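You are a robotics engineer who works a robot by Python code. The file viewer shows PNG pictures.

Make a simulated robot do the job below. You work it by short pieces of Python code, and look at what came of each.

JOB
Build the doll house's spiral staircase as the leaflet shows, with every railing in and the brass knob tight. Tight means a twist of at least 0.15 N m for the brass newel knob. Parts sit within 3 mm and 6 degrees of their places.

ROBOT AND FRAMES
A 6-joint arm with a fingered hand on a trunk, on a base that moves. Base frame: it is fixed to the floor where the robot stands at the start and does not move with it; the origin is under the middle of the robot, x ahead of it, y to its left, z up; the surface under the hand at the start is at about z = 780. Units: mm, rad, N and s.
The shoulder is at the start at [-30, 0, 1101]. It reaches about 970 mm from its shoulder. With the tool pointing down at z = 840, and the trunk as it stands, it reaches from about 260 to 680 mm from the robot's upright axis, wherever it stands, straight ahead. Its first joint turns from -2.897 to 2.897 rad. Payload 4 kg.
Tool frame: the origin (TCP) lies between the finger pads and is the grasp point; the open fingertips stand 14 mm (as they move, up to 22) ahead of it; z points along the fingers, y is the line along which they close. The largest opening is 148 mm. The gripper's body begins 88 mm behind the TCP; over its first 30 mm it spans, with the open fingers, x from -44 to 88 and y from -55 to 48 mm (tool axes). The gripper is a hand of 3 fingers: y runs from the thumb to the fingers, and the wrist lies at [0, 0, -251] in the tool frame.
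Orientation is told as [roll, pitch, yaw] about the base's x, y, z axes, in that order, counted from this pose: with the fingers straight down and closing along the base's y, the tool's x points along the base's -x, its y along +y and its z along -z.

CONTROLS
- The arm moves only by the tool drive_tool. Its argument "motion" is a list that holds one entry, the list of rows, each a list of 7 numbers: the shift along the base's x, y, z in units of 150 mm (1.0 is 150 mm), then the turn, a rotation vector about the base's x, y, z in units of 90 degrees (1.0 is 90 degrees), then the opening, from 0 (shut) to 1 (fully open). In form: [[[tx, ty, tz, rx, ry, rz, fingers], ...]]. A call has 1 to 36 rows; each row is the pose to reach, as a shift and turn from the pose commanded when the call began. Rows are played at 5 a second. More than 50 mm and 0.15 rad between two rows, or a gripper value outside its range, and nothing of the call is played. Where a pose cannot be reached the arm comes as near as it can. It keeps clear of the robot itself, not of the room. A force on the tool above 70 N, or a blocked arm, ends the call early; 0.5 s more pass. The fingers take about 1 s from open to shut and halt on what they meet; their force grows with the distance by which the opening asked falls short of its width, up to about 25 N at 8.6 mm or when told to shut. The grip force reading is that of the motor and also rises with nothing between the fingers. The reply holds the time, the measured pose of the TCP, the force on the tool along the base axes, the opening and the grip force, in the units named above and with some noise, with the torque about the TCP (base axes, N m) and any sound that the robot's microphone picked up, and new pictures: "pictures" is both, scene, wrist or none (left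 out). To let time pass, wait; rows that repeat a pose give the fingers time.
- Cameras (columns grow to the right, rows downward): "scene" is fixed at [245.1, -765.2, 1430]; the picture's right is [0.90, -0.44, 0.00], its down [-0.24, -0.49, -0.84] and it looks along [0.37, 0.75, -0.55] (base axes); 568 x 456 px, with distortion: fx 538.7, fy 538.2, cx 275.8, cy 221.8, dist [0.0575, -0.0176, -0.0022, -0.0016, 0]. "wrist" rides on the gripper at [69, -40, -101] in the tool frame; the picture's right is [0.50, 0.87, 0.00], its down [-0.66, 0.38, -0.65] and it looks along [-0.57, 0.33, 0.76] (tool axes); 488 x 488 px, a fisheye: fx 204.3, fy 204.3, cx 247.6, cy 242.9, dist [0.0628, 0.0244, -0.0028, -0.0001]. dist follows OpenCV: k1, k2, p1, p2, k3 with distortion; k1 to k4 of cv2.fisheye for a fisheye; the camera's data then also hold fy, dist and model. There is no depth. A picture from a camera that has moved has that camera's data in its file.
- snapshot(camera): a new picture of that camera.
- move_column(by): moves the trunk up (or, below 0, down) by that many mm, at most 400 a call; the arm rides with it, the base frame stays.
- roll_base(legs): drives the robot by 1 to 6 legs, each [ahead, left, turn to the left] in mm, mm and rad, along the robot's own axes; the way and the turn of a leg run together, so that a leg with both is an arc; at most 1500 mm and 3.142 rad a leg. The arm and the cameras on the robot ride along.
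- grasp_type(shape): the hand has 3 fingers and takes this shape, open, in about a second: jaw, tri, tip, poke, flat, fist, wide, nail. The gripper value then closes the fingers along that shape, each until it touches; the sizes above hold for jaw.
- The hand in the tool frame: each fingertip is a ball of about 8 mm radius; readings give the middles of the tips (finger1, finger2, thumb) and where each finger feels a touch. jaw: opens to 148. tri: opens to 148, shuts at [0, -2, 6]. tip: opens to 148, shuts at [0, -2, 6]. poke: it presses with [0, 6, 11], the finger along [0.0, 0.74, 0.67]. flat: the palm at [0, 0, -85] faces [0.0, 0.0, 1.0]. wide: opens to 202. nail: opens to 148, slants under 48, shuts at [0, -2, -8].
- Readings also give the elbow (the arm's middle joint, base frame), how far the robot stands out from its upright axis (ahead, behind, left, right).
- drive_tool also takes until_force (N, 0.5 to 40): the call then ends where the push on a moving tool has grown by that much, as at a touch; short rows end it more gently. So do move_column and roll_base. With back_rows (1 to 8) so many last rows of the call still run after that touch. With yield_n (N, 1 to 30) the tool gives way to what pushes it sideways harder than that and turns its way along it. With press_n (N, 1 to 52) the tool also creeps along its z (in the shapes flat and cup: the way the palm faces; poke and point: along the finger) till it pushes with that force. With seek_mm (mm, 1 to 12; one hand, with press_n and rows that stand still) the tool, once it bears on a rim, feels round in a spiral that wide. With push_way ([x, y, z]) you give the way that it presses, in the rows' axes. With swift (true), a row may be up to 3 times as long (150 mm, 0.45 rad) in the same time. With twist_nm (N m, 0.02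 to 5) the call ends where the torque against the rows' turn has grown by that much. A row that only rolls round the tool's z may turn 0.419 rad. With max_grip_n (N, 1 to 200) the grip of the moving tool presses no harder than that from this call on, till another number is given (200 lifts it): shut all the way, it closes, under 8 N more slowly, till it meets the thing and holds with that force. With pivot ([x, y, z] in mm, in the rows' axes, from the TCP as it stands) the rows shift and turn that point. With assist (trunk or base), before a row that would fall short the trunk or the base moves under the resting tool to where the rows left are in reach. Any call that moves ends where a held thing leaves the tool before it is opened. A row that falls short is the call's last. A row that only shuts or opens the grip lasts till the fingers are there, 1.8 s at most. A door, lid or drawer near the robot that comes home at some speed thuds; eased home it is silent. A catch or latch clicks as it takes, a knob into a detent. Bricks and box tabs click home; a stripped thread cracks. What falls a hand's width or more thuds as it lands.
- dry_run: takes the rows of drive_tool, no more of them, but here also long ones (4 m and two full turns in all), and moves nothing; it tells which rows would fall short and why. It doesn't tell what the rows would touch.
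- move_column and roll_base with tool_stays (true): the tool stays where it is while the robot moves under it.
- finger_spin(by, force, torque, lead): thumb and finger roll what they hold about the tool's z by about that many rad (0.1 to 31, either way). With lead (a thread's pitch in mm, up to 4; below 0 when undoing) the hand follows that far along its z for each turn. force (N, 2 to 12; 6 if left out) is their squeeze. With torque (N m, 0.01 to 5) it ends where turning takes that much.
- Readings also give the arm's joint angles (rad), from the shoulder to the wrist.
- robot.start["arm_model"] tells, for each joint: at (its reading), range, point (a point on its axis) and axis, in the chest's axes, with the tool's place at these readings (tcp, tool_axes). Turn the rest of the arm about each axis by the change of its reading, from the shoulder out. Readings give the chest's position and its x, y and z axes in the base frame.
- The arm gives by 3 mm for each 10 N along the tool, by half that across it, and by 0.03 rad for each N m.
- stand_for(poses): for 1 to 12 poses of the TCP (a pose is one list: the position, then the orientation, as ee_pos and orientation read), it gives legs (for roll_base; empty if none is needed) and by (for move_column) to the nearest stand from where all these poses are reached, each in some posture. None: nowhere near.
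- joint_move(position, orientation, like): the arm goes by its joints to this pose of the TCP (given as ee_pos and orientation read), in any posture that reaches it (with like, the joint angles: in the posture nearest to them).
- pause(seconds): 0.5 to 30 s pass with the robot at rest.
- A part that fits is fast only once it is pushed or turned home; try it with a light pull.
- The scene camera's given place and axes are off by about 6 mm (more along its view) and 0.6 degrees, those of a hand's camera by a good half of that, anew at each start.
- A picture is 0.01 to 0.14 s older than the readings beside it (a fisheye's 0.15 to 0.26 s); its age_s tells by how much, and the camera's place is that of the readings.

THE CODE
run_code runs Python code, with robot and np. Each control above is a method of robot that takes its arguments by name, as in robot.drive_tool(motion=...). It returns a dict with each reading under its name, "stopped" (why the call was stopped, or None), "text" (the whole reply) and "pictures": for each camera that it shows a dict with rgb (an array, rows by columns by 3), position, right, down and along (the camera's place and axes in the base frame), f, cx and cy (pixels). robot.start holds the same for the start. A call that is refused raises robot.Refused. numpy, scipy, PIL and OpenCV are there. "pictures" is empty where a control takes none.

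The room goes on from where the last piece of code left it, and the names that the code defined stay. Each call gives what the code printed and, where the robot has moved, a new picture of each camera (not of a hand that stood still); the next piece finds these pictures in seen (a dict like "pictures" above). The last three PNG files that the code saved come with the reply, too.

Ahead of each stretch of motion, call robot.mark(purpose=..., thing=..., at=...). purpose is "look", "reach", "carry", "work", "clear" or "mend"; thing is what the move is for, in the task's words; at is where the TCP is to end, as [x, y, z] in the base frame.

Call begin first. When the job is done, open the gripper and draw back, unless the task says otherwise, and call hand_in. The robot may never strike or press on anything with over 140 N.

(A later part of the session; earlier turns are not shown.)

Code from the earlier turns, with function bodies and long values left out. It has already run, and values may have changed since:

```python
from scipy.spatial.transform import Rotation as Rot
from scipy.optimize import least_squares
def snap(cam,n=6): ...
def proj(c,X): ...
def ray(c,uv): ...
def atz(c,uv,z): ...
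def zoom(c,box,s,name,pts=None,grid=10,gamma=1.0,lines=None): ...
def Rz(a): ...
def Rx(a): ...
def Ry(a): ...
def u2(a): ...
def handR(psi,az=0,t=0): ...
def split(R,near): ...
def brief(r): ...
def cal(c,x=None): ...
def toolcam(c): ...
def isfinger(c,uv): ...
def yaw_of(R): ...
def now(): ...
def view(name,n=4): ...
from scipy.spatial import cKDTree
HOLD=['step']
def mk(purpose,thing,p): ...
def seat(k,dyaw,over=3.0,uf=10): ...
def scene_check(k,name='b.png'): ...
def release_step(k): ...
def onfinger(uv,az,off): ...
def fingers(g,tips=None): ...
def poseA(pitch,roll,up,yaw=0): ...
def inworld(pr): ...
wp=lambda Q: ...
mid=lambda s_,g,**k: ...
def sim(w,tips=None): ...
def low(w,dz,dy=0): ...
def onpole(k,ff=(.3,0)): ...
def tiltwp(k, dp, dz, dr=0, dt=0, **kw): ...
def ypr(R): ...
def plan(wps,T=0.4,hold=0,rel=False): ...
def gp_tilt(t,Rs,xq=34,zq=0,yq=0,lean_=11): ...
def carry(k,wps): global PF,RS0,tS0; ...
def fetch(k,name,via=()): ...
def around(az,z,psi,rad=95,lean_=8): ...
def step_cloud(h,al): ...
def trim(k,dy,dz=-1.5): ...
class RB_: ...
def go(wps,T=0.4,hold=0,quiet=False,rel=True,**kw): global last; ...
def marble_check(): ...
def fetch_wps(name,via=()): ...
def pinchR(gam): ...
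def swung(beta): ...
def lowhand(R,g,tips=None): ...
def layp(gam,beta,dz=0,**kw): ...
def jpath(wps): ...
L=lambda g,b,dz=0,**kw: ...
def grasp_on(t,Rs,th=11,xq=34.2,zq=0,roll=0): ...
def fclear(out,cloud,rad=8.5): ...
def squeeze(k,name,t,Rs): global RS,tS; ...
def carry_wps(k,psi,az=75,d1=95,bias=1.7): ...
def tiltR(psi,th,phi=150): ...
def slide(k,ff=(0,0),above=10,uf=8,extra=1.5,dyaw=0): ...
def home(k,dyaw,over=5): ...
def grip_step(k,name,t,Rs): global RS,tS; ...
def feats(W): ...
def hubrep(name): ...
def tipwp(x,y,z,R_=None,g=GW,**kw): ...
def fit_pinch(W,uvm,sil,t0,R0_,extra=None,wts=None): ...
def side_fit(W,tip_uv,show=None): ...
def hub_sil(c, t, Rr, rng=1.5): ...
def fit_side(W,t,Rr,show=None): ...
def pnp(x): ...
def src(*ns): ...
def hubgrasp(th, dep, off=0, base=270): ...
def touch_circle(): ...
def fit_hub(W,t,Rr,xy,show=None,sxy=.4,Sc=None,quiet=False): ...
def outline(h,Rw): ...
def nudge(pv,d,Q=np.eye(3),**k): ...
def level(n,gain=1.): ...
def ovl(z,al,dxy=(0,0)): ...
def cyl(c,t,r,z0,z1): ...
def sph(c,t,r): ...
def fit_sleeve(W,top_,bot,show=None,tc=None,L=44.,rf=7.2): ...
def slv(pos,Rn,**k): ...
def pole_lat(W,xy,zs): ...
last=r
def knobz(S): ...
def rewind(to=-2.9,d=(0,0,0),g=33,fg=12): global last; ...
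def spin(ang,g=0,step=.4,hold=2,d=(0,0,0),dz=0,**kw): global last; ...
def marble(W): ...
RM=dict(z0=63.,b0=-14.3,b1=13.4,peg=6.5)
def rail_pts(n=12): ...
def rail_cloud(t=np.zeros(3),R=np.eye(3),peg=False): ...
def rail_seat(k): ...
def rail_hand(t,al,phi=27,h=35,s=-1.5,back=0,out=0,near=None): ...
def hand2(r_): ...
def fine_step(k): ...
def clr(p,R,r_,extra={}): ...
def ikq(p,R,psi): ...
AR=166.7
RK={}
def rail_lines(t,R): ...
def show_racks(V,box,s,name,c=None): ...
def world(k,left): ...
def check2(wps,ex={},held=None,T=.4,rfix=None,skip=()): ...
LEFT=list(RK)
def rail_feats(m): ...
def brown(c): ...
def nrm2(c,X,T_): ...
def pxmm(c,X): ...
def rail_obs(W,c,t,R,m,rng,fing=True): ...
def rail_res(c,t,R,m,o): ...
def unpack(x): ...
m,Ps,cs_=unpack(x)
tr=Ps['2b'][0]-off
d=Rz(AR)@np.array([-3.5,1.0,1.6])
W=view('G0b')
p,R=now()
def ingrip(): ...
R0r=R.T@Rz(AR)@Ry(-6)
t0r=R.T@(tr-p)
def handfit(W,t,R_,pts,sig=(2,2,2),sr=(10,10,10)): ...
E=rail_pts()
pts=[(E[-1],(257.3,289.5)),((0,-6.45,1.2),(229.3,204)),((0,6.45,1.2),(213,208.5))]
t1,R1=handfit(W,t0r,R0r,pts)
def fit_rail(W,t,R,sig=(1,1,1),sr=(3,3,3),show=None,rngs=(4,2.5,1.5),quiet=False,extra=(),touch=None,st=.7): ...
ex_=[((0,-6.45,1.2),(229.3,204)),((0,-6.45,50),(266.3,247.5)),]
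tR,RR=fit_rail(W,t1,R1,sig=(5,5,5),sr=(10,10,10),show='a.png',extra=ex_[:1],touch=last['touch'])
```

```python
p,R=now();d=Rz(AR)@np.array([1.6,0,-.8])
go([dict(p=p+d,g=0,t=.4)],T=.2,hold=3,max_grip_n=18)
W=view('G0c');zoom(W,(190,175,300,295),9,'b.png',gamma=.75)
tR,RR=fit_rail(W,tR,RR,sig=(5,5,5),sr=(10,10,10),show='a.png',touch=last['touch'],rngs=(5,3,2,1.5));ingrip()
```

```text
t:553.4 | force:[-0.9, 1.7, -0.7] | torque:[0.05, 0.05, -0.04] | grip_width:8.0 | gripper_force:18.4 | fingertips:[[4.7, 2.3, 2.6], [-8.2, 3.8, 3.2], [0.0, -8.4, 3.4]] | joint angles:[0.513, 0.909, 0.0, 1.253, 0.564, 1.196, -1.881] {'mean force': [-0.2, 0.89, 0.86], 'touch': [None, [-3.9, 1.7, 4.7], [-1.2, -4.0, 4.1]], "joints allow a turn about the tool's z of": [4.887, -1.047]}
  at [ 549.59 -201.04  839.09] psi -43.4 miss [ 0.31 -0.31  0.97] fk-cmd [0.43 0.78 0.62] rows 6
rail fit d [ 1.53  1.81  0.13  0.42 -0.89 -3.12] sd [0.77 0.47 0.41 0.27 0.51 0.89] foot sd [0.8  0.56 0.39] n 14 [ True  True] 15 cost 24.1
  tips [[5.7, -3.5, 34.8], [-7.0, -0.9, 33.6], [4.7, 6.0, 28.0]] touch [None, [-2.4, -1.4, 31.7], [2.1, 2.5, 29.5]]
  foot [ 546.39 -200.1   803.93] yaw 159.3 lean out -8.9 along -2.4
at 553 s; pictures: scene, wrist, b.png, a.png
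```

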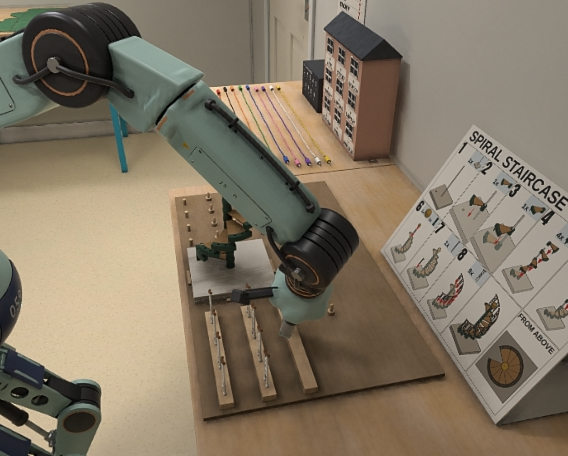

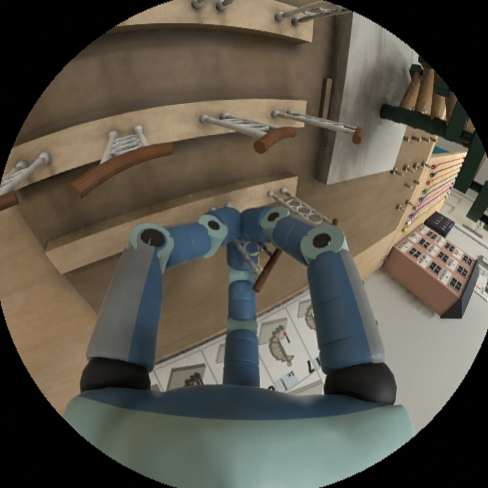

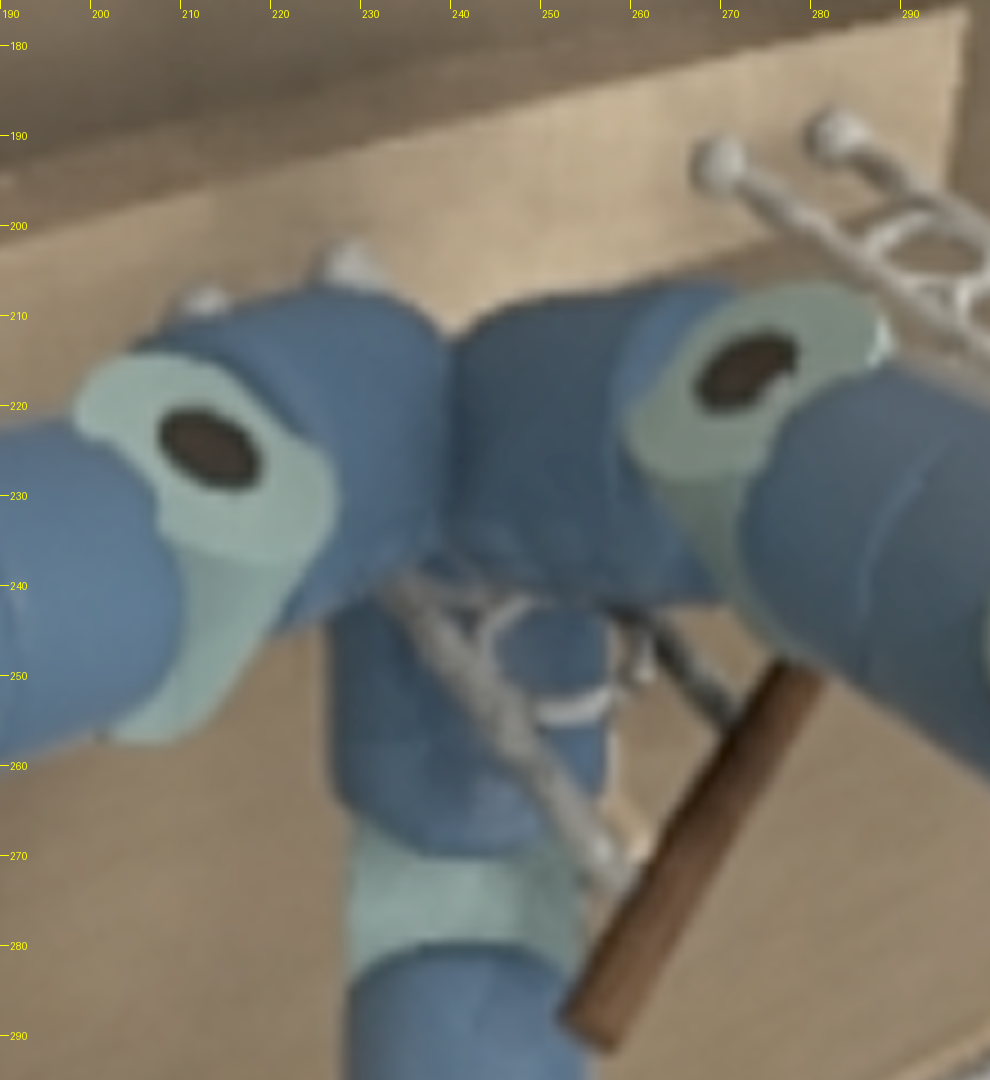

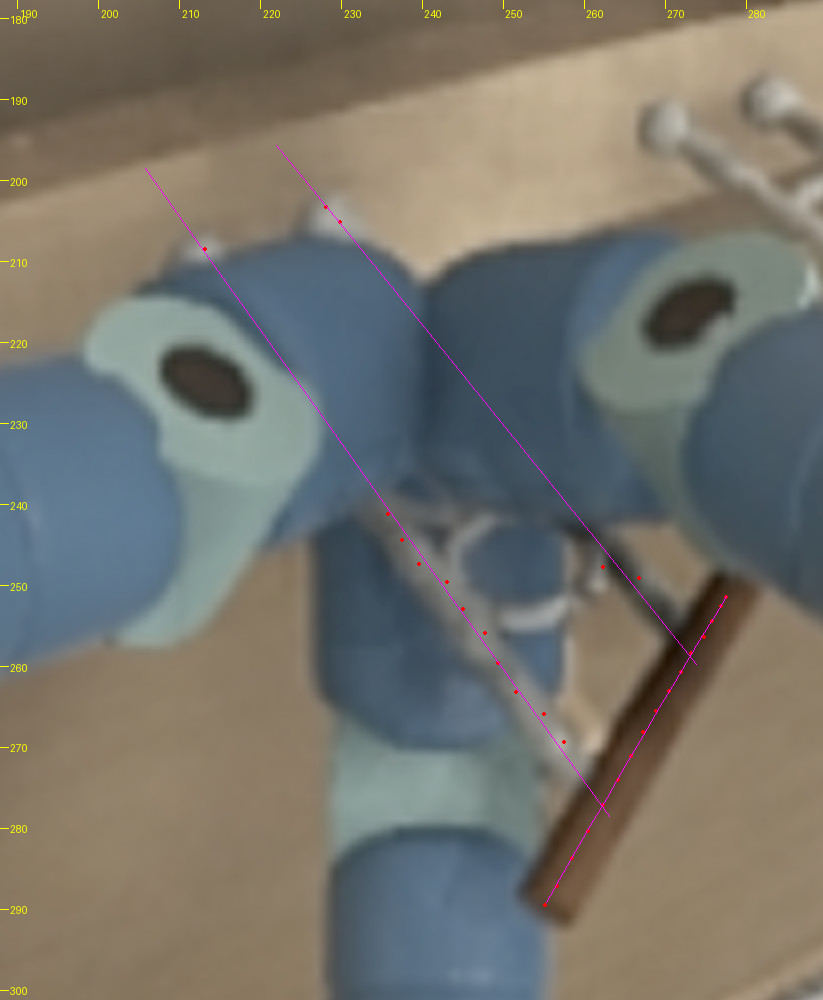

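```python
p,R=now();HOLD[0]='rail';mk('carry','first railing',p+[0,0,14])
go([dict(p=p+[0,0,14],v=22)],T=.2,hold=2)
W=view('G0d',8);zoom(W,(190,175,300,295),9,'b.png',gamma=.75);zoom(W,(198,184,244,218),22,'a.png',gamma=.75,grid=5)
S=snap('scene',8);zoom(S,(265,300,320,360),14,'c.png',gamma=.75)
cG=cs_['G0'];Pz=Ps['2b']
for uv in((232.5,225.5),(240.5,234.3),(250,244.7)):
    r_=ray(cG,uv);nn=Pz[1][:,0];X=cG['position']+r_*((Pz[0]-cG['position'])@nn)/(r_@nn);print((X-Pz[0])@Pz[1])
```

```text
t:554.9 | force:[-0.7, -0.7, -0.3] | torque:[-0.01, 0.01, 0.01] | grip_width:8.0 | gripper_force:18.1 | fingertips:[[4.7, 2.3, 2.6], [-6.9, 4.8, 3.1], [0.0, -8.4, 3.4]] | joint angles:[0.513, 0.883, 0.0, 1.26, 0.559, 1.211, -1.871] {'mean force': [-0.58, 0.13, 0.06], 'touch': [None, [-3.3, 2.4, 5.4], None], "joints allow a turn about the tool's z of": [4.887, -1.047]}
  at [ 550.03 -200.35  853.07] psi -43.3 miss [ 0.44  0.7  -0.03] fk-cmd [0.87 1.48 0.59] rows 7
[-0.    0.5  23.86]
[-0.    0.29 34.43]
[-0.    0.04 45.55]
at 555 s; pictures: scene, wrist, b.png, a.png, c.png
```

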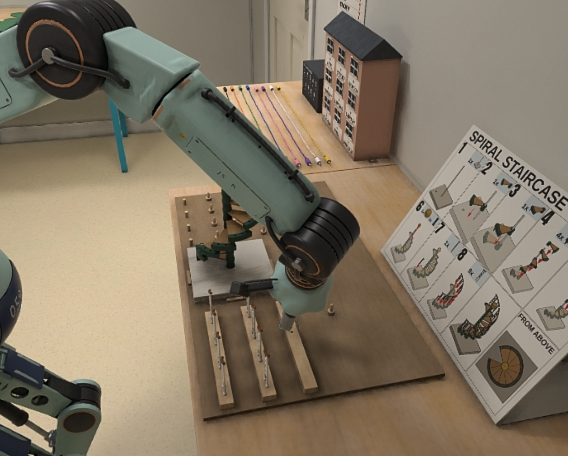

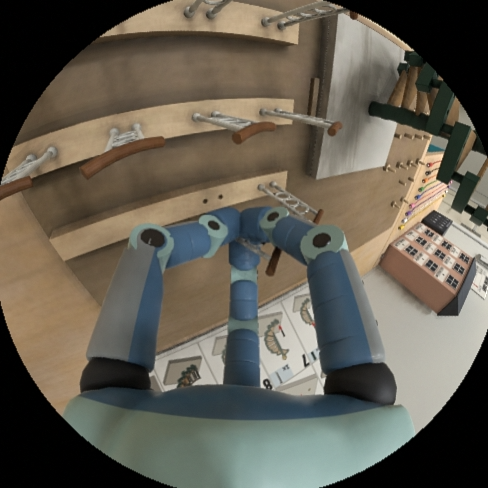

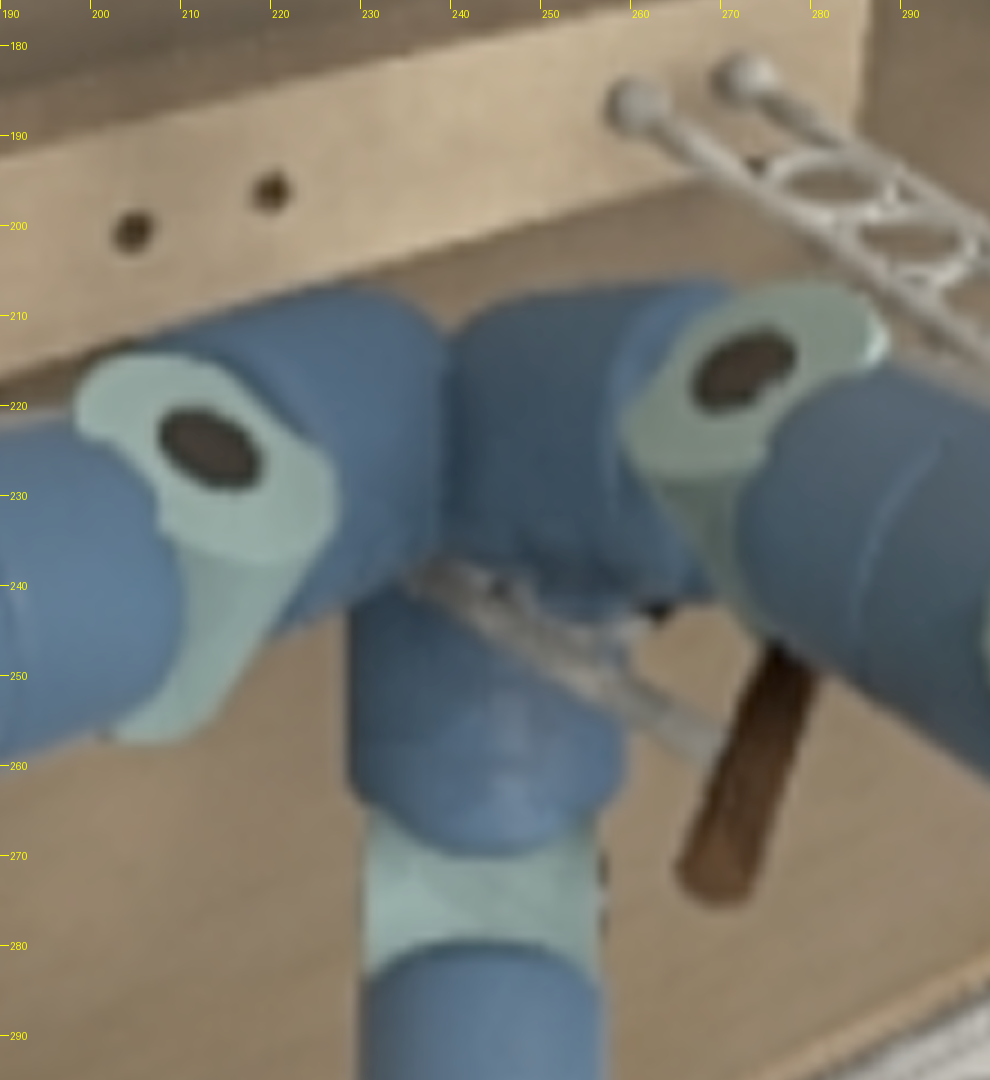

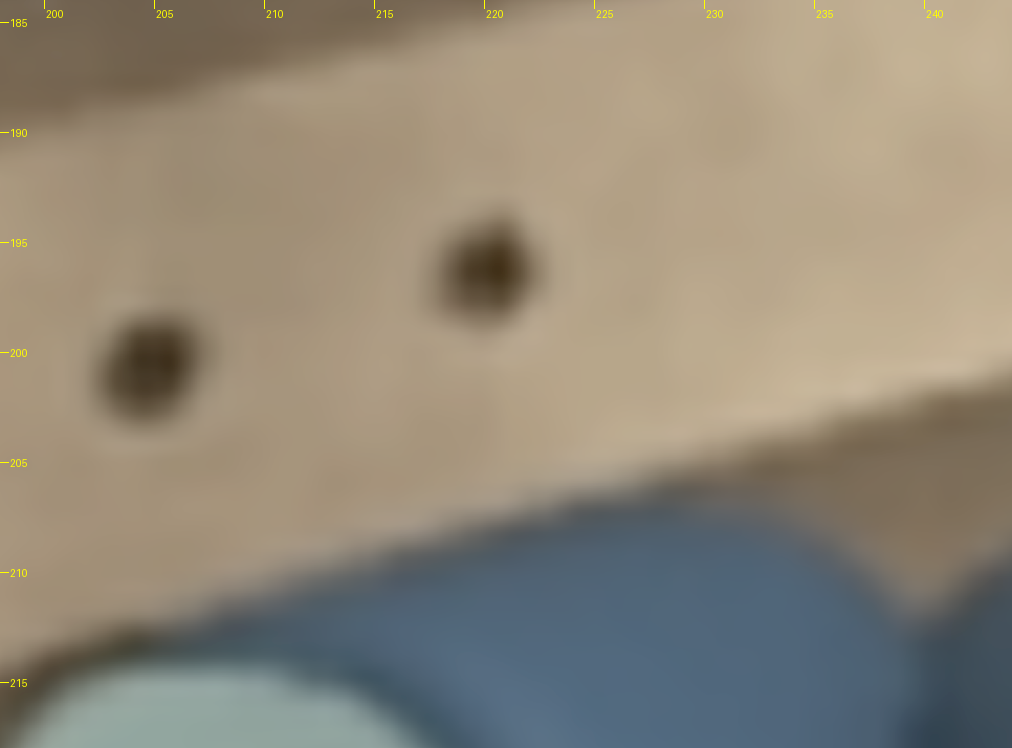

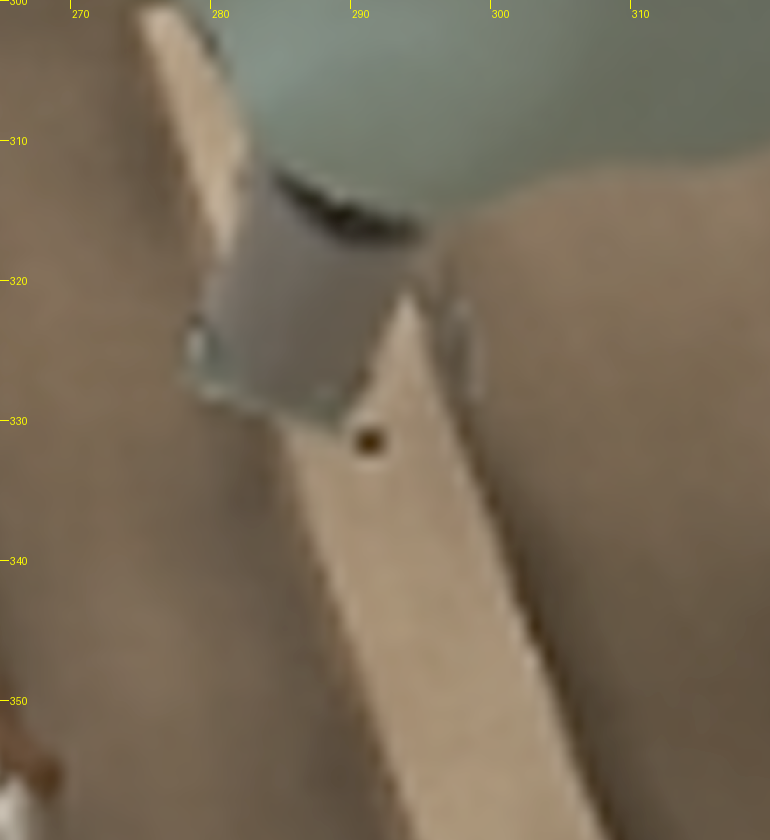

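```python
zoom(W,(228,225,292,285),16,'b.png',gamma=.7,grid=5);zoom(S,(285,312,307,336),36,'c.png',gamma=.9,grid=2)
def rot_about(t,R_,rv,pv=(0,0,33)): R1=R_@Rot.from_rotvec(np.radians(rv)).as_matrix();return t+R_@np.array(pv)-R1@np.array(pv),R1
tc=toolcam(W);p,R=now();cs=cal(S);E=rail_pts(25)
def line_res(c,X,uv): # distance of picture points from the projected polyline
    L=proj(c,X);out=[]
    for q in np.array(uv,float):
        i=np.clip(np.linalg.norm((L[1:]+L[:-1])/2-q,axis=1).argmin(),0,len(L)-2);d=L[i+1]-L[i];out.append((d[0]*(q-L[i])[1]-d[1]*(q-L[i])[0])/np.linalg.norm(d))
    return np.array(out)
post=lambda s_:np.array([[0,s_*6.45,z] for z in np.linspace(-6.5,66,30)])
tb,Rb=R.T@(tr+[0,0,16]-p),R.T@Rz(AR)
def f(x):
    t,R_=rot_about(tb+Rb@x[:3],Rb,x[3:]);T_=lambda X:t+np.array(X)@R_.T
    return np.r_[line_res(tc,T_(post(1)),[(240,240.5),(250,246.7),(260,252.8),(268,258)])/.4,(proj(tc,T_(E[-1]))-(269.4,272))/.6,line_res(tc,T_(E),[(272,262),(275.8,251)])/.4,
      line_res(cs,(p+T_(post(1))@R.T)+[-1.2,.3,0],[(297.8,322.5),(298.8,327)])/.5,((np.array([-3.3,2.4,5.4])-t)@R_)[0]+1.5,x[:3]/5,x[3:]/40]
for y0 in(10,25):
    s=least_squares(f,np.r_[-2,0,0,10,y0,0.]);print(s.x,s.cost,np.sqrt(np.diag(np.linalg.inv(s.jac.T@s.jac))))
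tR,RR=rot_about(tb+Rb@s.x[:3],Rb,s.x[3:]);ingrip()
rings=[np.array([[0,5.2*np.cos(a),z+5.2*np.sin(a)] for a in np.linspace(0,6.29,20)]) for z in(23.6,34.5,45.4)]
zoom(W,(190,185,300,295),9,'a.png',gamma=.75,lines=[proj(tc,tR+l@RR.T) for l in[E,post(1),post(-1)]+rings])
```

```text
[-2.83 -0.56  0.2   8.77 11.55  6.6 ] 3.7479202384386747 [1.   0.63 1.28 1.   1.32 3.09]
[-2.83 -0.56  0.2   8.77 11.55  6.6 ] 3.747920238390884 [1.   0.63 1.28 1.   1.32 3.09]
  tips [[5.5, -2.4, 37.8], [-4.7, 1.2, 32.8], [9.2, 5.9, 30.4]] touch [None, [-0.2, -0.4, 31.8], None]
  foot [ 559.83 -204.55  817.85] yaw 174.3 lean out 10.8 along -9.5
at 555 s; pictures: b.png, c.png, a.png
```

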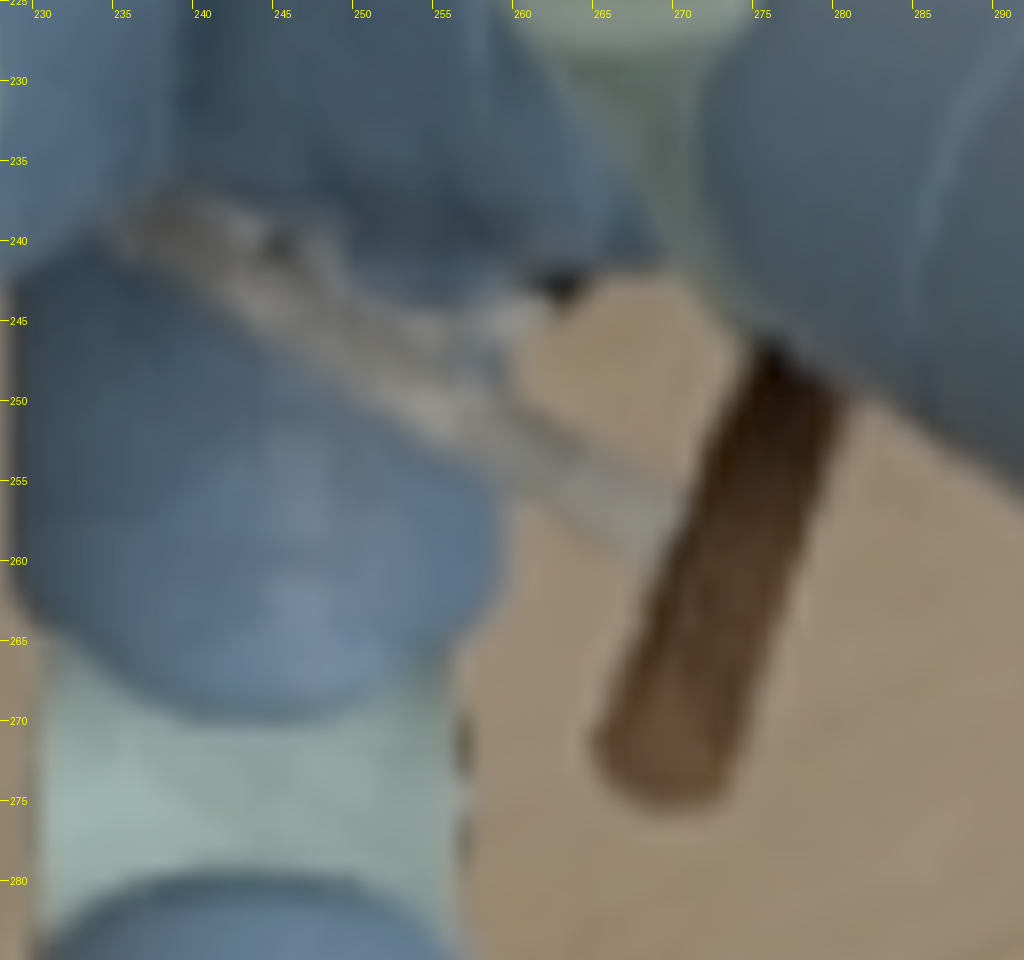

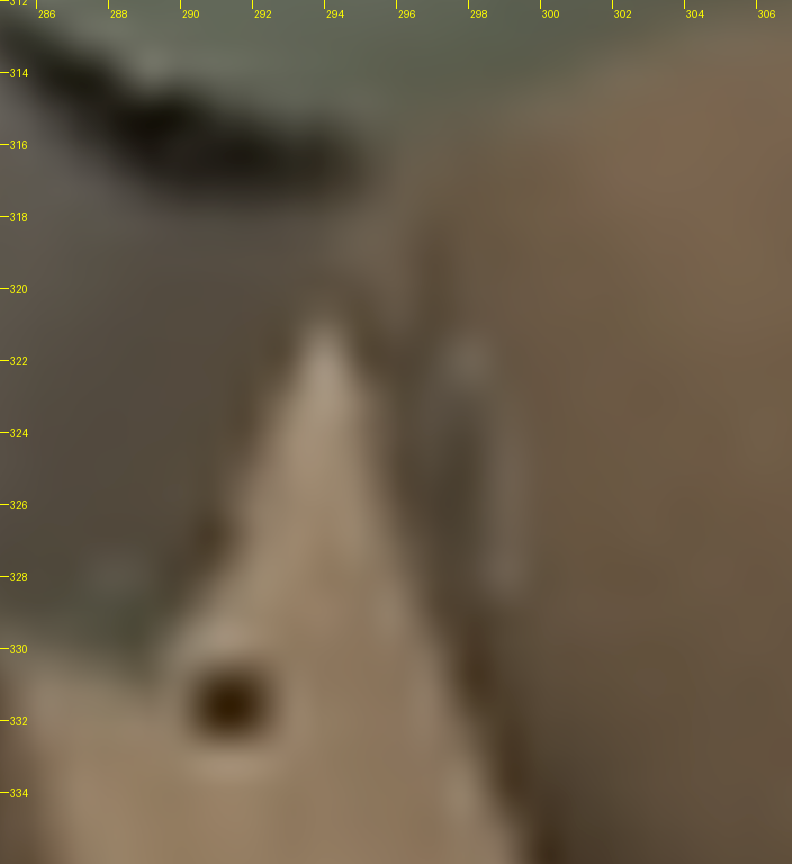

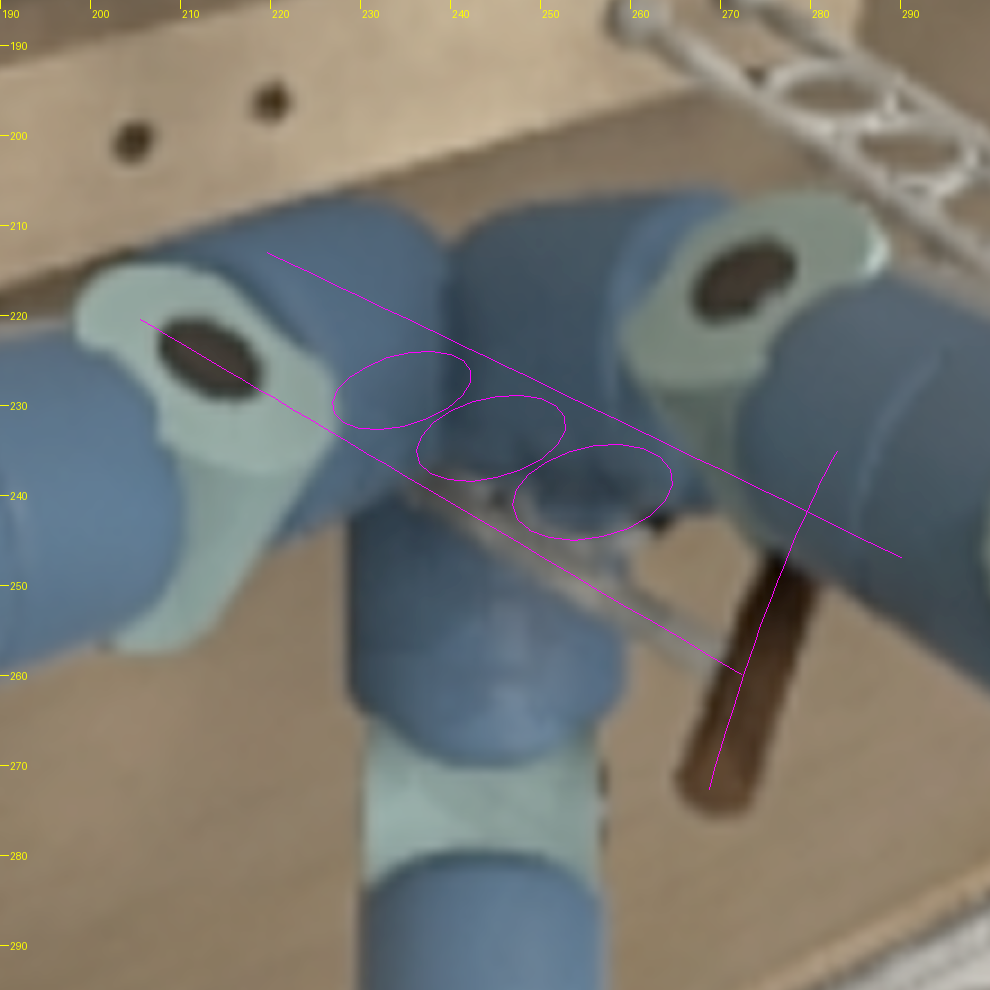

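```python
def hand_at(t,al,tR_=None,RR_=None,out=0,along=0):
    tR_=tR if tR_ is None else tR_;RR_=RR if RR_ is None else RR_
    Rw=Rz(al)@Ry(out)@Rx(-along);R=Rw@RR_.T;return t-R@tR_,R
LEFT.remove('2b')
t,al=rail_seat(0)
for out,along in((0,0),(4,-4)):
    p0,R0_=hand_at(t,al,out=out,along=along);ps=split(R0_,-91)[0];print(ps,ikq(p0,R0_,ps)[0],clr(p0,R0_,7),clr(p0+[0,0,12],R0_,7),clr(p0+5*u2(al),R0_,17))
p0,R0_=hand_at(tr,AR);ps=split(R0_,-45)[0];print('rack',ps,ikq(p0,R0_,ps),clr(p0,R0_,7,world(0,LEFT)))
def top_hand(t,al,phi,th,s=0,back=0,base=-210):
    # pinch on the handrail's middle; phi>0: lean up the stairs, th>0: lean outward (roll about the handrail)
    tan=np.array([0,np.cos(np.arctan(.607)),np.sin(np.arctan(.607))]);R=Rot.from_rotvec(tan*np.radians(th)).as_matrix()@handR(base,90,phi)
    wv=Rot.from_rotvec(tan*np.radians(th)).as_matrix()@[1,0,0];c=np.array([.3,0,RM['z0']])+s*wv
    R=Rz(al)@R;return t+Rz(al)@c-R@[0,0,3.5+back],R,split(R,al+base)[0]
for phi,th in((-31,0),(-31,15),(-15,18),(0,22)):
  print('phi,th',phi,th)
  for n in('2a','2b','1a','1b','0a','0d'):
    p0,R0_,psi=top_hand(RK[n],AR,phi,th,s=3);q,e=ikq(p0,R0_,psi);ex=world(0,[m for m in RK if m!=n]);print('  ',n,q[4:],clr(p0,R0_,16,ex))
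  for k in range(10):
    t,al=rail_seat(k);ex=world(k,[]);p0,R0_,psi=top_hand(t,al,phi,th,s=3);o=[]
    for ps in(psi,psi-360):
        q,e=ikq(p0,R0_,ps)
        if abs(q[6])<3.3: o.append((round(ps),q[4:].round(2).tolist()))
    print('  ',k,o,clr(p0,R0_,8,ex),clr(p0,R0_,16,ex))
```

```text
-101.06587229894657 [ 0.24  0.44  0.    2.37  1.78  0.67 -2.  ] {'s1': (6.7, 37), 's2': (0.6, 25), 's3': (-4.2, 29)} {'s3': (5.4, 28), 's4': (8.0, 30)} {'s1': (4.9, 19), 's2': (-2.5, 24), 's3': (-5.7, 29)}
-100.02150523705608 [ 0.17  0.4   0.    2.39  1.86  0.55 -2.04] {'s1': (8.3, 37), 's2': (5.5, 25), 's3': (2.8, 29)} {} {'s1': (7.2, 19), 's2': (2.6, 24), 's3': (1.3, 29)}
rack -53.25938153496182 (array([ 0.54,  1.06,  0.  ,  1.01,  0.58,  1.47, -1.66]), np.float64(1.7691759313564534e-13)) {}
phi,th -31 0
   2a [-0.78  0.82 -0.47] {'s6': (1.6, 60), 's7': (1.7, 68), 'sknob': (4.6, 162)}
   2b [-0.79  0.78 -0.54] {}
   1a [-0.88  0.73 -0.33] {'s4': (-1.5, 14), 's5': (-4.8, 16), 's6': (-8.5, 78), 'sleeve': (-12.3, 162), 'sknob': (-36.4, 162)}
   1b [-0.91  0.68 -0.4 ] {'sleeve': (6.7, 162), 'sknob': (-8.7, 162)}
   0a [-1.    0.66 -0.17] {'sleeve': (6.1, 162), 'sknob': (-9.4, 162)}
   0d [-1.09  0.52 -0.42] {}
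   0 [(-91, [-0.3, 1.22, 0.21])] {'s9': (-8.2, 103)} {'s9': (-8.2, 103), 'sleeve': (6.9, 28)}
   1 [(-61, [-0.57, 1.03, -0.02])] {'R0': (3.4, 1)} {'sleeve': (6.9, 28), 'R0': (3.5, 1)}
   2 [(-31, [-0.88, 0.8, -0.25])] {'R1': (3.4, 1)} {'sleeve': (6.9, 28), 'R1': (3.5, 1)}
   3 [(-1, [-1.24, 0.51, -0.5])] {'R2': (3.4, 1)} {'sleeve': (6.9, 28), 'R2': (3.5, 1)}
   4 [(29, [-1.51, 0.13, -0.88])] {'R3': (3.4, 1)} {'sleeve': (7.3, 27), 'R3': (3.5, 1)}
   5 [(-302, [1.11, 0.29, 2.19])] {'R4': (3.4, 1)} {'sleeve': (8.0, 28), 'R4': (3.5, 1)}
   6 [(-272, [0.89, 0.68, 1.93])] {'sknob': (5.7, 30), 'R5': (3.4, 1)} {'sleeve': (8.0, 28), 'sknob': (3.1, 29), 'R5': (3.5, 1)}
   7 [(-242, [0.7, 1.03, 1.71])] {'sknob': (6.1, 29), 'R6': (3.4, 1)} {'sknob': (2.8, 28), 'R6': (3.5, 1)}
   8 [(-212, [0.53, 1.35, 1.47])] {'R7': (3.4, 1)} {'sknob': (4.5, 25), 'R7': (3.5, 1)}
   9 [(-182, [0.37, 1.61, 1.2])] {'R8': (3.4, 1)} {'R8': (3.5, 1)}
phi,th -31 15
   2a [-1.25  0.54 -0.03] {'s5': (-0.5, 66), 's6': (-8.3, 67), 's7': (-1.4, 80), 'sleeve': (-20.3, 162), 'sknob': (-43.8, 162)}
   2b [-1.29  0.48 -0.08] {'sleeve': (4.5, 162), 'sknob': (-9.3, 162)}
   1a [-1.47  0.51  0.22] {'s4': (4.9, 15), 's5': (4.5, 78), 's6': (7.5, 90), 'sleeve': (3.7, 162), 'sknob': (-10.2, 162)}
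   1b [-1.55  0.45  0.2 ] {}
   0a [-1.7   0.51  0.48] {}
   0d [-2.05  0.34  0.47] {}
   0 [(-87, [-0.55, 1.12, 0.44])] {} {}
   1 [(-57, [-0.89, 0.87, 0.3])] {'R0': (3.4, 1)} {'R0': (3.5, 1)}
   2 [(-27, [-1.37, 0.6, 0.2])] {'R1': (3.4, 1)} {'R1': (3.5, 1)}
   3 [(3, [0.95, -0.27, -2.82])] {'R2': (3.4, 1)} {'R2': (3.5, 1)}
   4 [(33, [-1.37, -0.27, -1.19])] {'R3': (3.4, 1)} {'R3': (3.5, 1)}
   5 [(-297, [1.1, 0.65, 2.09])] {'R4': (3.4, 1)} {'R4': (3.5, 1)}
   6 [(-267, [0.79, 1.02, 1.98])] {'R5': (3.4, 1)} {'R5': (3.5, 1)}
   7 [(-237, [0.58, 1.36, 1.81])] {'R6': (3.4, 1)} {'R6': (3.5, 1)}
   8 [(-207, [0.4, 1.65, 1.58])] {'R7': (3.4, 1)} {'R7': (3.5, 1)}
   9 [(-178, [0.2, 1.85, 1.27])] {'R8': (3.4, 1)} {'R8': (3.5, 1)}
phi,th -15 18
   2a [-0.67  0.26 -0.71] {}
   2b [-0.49  0.24 -0.98] {}
   1a [-1.07  0.17 -0.32] {}
   1b [-0.8   0.13 -0.69] {}
   0a [-1.84  0.14  0.43] {}
   0d [ 0.86  0.06 -2.6 ] {}
   0 [(-84, [-0.64, 0.76, 0.49])] {} {}
   1 [(-54, [-0.91, 0.53, 0.2])] {'R0': (4.3, 1)} {'R0': (4.8, 1)}
   2 [(-24, [-1.02, 0.25, -0.33])] {'R1': (4.3, 1)} {'R1': (4.8, 1)}
   3 [(6, [0.58, 0.18, -2.6])] {'R2': (4.3, 1)} {'R2': (4.8, 1)}
   4 [(-324, [0.74, 0.52, 2.93])] {'R3': (4.3, 1)} {'R3': (4.8, 1)}
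   5 [(-294, [0.6, 0.84, 2.59])] {'R4': (4.3, 1)} {'R4': (4.8, 1)}
   6 [(-264, [0.45, 1.14, 2.3])] {'R5': (4.3, 1)} {'R5': (4.8, 1)}
   7 [(-234, [0.31, 1.39, 2.01])] {'R6': (4.3, 1)} {'R6': (4.8, 1)}
   8 [(-204, [0.16, 1.57, 1.68])] {'R7': (4.3, 1)} {'R7': (4.8, 1)}
   9 [(-174, [-0.01, 1.63, 1.32])] {'R8': (4.3, 1)} {'R8': (4.8, 1)}
phi,th 0 22
   2a [ 0.57  0.32 -2.07] {}
   2b [ 0.6   0.38 -2.18] {}
   1a [ 0.86  0.25 -2.41] {}
   1b [ 0.84  0.32 -2.48] {}
   0a [ 1.28  0.23 -2.89] {}
   0d [ 0.91  0.43 -2.78] {}
   0 [(-80, [-0.88, 0.41, 0.65])] {} {}
   1 [(-50, [-0.75, 0.17, -0.12])] {'R0': (5.8, 1)} {'R0': (7.1, 0)}
   2 [(-20, [0.66, 0.25, -2.2])] {'R1': (5.8, 1)} {'R1': (7.1, 0)}
   3 [(10, [0.66, 0.56, -2.81])] {'R2': (5.8, 1)} {'R2': (7.1, 0)}
   4 [(40, [0.5, 0.86, -3.17]), (-320, [0.5, 0.86, 3.11])] {'R3': (5.8, 1)} {'R3': (7.1, 0)}
   5 [(-290, [0.35, 1.13, 2.8])] {'R4': (5.8, 1)} {'sknob': (7.6, 30), 'R4': (7.1, 0)}
   6 [(-260, [0.2, 1.35, 2.48])] {'R5': (5.8, 1)} {'sknob': (8.6, 29), 'R5': (7.1, 0)}
   7 [(-230, [0.06, 1.49, 2.13])] {'R6': (5.8, 1)} {'R6': (7.1, 0)}
   8 [(-200, [-0.09, 1.52, 1.77])] {'R7': (5.8, 1)} {'R7': (7.1, 0)}
   9 [(-170, [-0.22, 1.45, 1.41])] {'R8': (5.8, 1)} {'R8': (7.1, 0)}
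at 555 s; pictures: none, as the robot has not moved
```

```python
mk('mend','first railing',now()[0])
r=robot.drive_tool(motion=[[[0,0,0,0,0,0,0]]*4],max_grip_n=7);last=r;brief(r)
W=view('G0e',8);zoom(W,(190,175,300,295),9,'b.png',gamma=.75)
S=snap('scene',8);zoom(S,(275,305,315,345),20,'c.png',gamma=.75)
```

```text
t:556.2 | force:[-0.5, 1.0, -0.8] | torque:[0.0, 0.02, 0.02] | grip_width:8.1 | gripper_force:7.6 | fingertips:[[5.8, 1.6, 2.9], [-6.9, 4.8, 3.1], [0.2, -8.9, 5.0]] | joint angles:[0.513, 0.883, 0.0, 1.26, 0.559, 1.211, -1.871] {'mean force': [-0.14, 0.06, 0.05], 'touch': [None, [-2.0, 2.5, 5.0], None], "joints allow a turn about the tool's z of": [4.887, -1.047]}
at 556 s; pictures: scene, wrist, b.png, c.png
```

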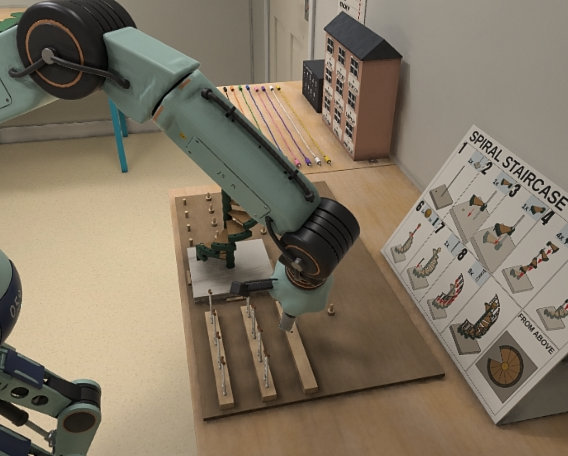

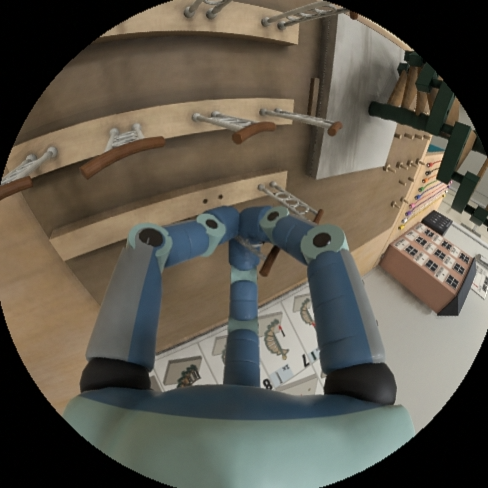

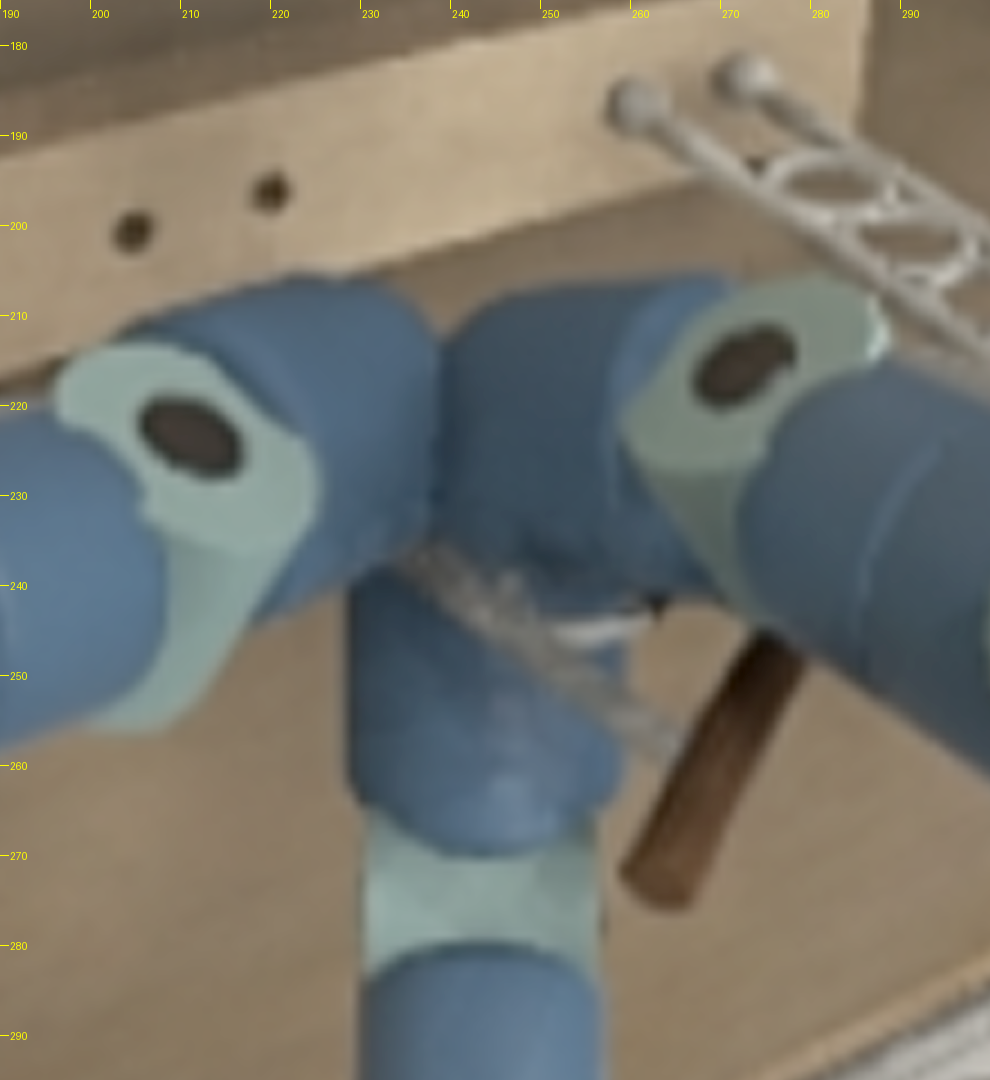

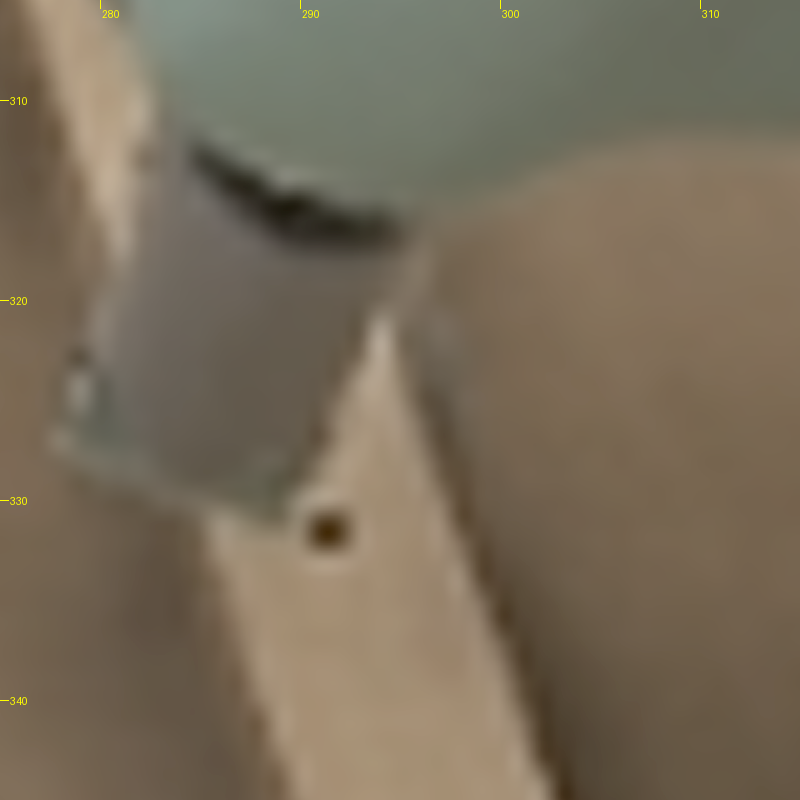

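```python
zoom(W,(228,225,292,285),16,'b.png',gamma=.7,grid=5);zoom(S,(285,312,307,336),36,'c.png',gamma=1.1,grid=2)
tc=toolcam(W);cs=cal(S)
def f(x):
    t,R_=rot_about(tb+Rb@x[:3],Rb,x[3:]);T_=lambda X:t+np.array(X)@R_.T
    return np.r_[line_res(tc,T_(post(1)),[(238,238.7),(250,248),(257,253.5),(263,258.2)])/.4,(proj(tc,T_(E[-1]))-(263.2,273.2))/.6,line_res(tc,T_(E),[(268,262),(274.5,250)])/.4,
      line_res(cs,(p+T_(post(1))@R.T)+[-1.2,.3,0],[(297,321.5),(298,326)])/.7,(((np.array([-3,2.4,5.2])-t)@R_)[0]+1.5)/.5,x[:3]/5,x[3:]/40]
s=least_squares(f,np.r_[-2,0,0,3,10,0.]);print(s.x,s.cost,np.sqrt(np.diag(np.linalg.inv(s.jac.T@s.jac))))
tR,RR=rot_about(tb+Rb@s.x[:3],Rb,s.x[3:]);ingrip()
zoom(W,(190,185,300,295),9,'a.png',gamma=.75,lines=[proj(tc,tR+l@RR.T) for l in[E,post(1),post(-1)]+rings])
F=fingers(0,last['fingertips']);Fr=(F-tR)@RR;print(Fr[0].round(1));print(cKDTree(E).query(Fr[0])[0].round(1))
```

```text
[-1.44 -0.3   1.59  3.28 12.33  5.37] 3.93105831703926 [0.65 0.48 1.03 0.86 1.3  2.6 ]
  tips [[5.7, -3.1, 36.0], [-5.8, 0.9, 31.2], [8.6, 5.6, 28.1]] touch [None, [-0.4, -1.0, 31.1], None]
  foot [ 559.37 -201.56  819.  ] yaw 172.5 lean out 12.0 along -3.9
[[ 6.1 -3.7 38.9]
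 [ 6.8 -4.7 43.4]
 [ 7.5 -5.7 47.9]
 [ 8.1 -6.6 52.4]
 [ 8.8 -7.6 56.9]
 [ 9.5 -8.6 61.4]
 [ 9.5 -8.  66.9]
 [ 9.5 -7.4 72.3]
 [ 9.5 -6.8 77.8]
 [ 9.5 -6.2 83.3]
 [ 9.5 -5.6 88.8]
 [ 9.6 -5.  94.3]]
[19.3 15.6 12.3  9.8  8.9 10.1 12.3 15.5 19.2 23.2 27.3 31.6]
at 556 s; pictures: b.png, c.png, a.png
```

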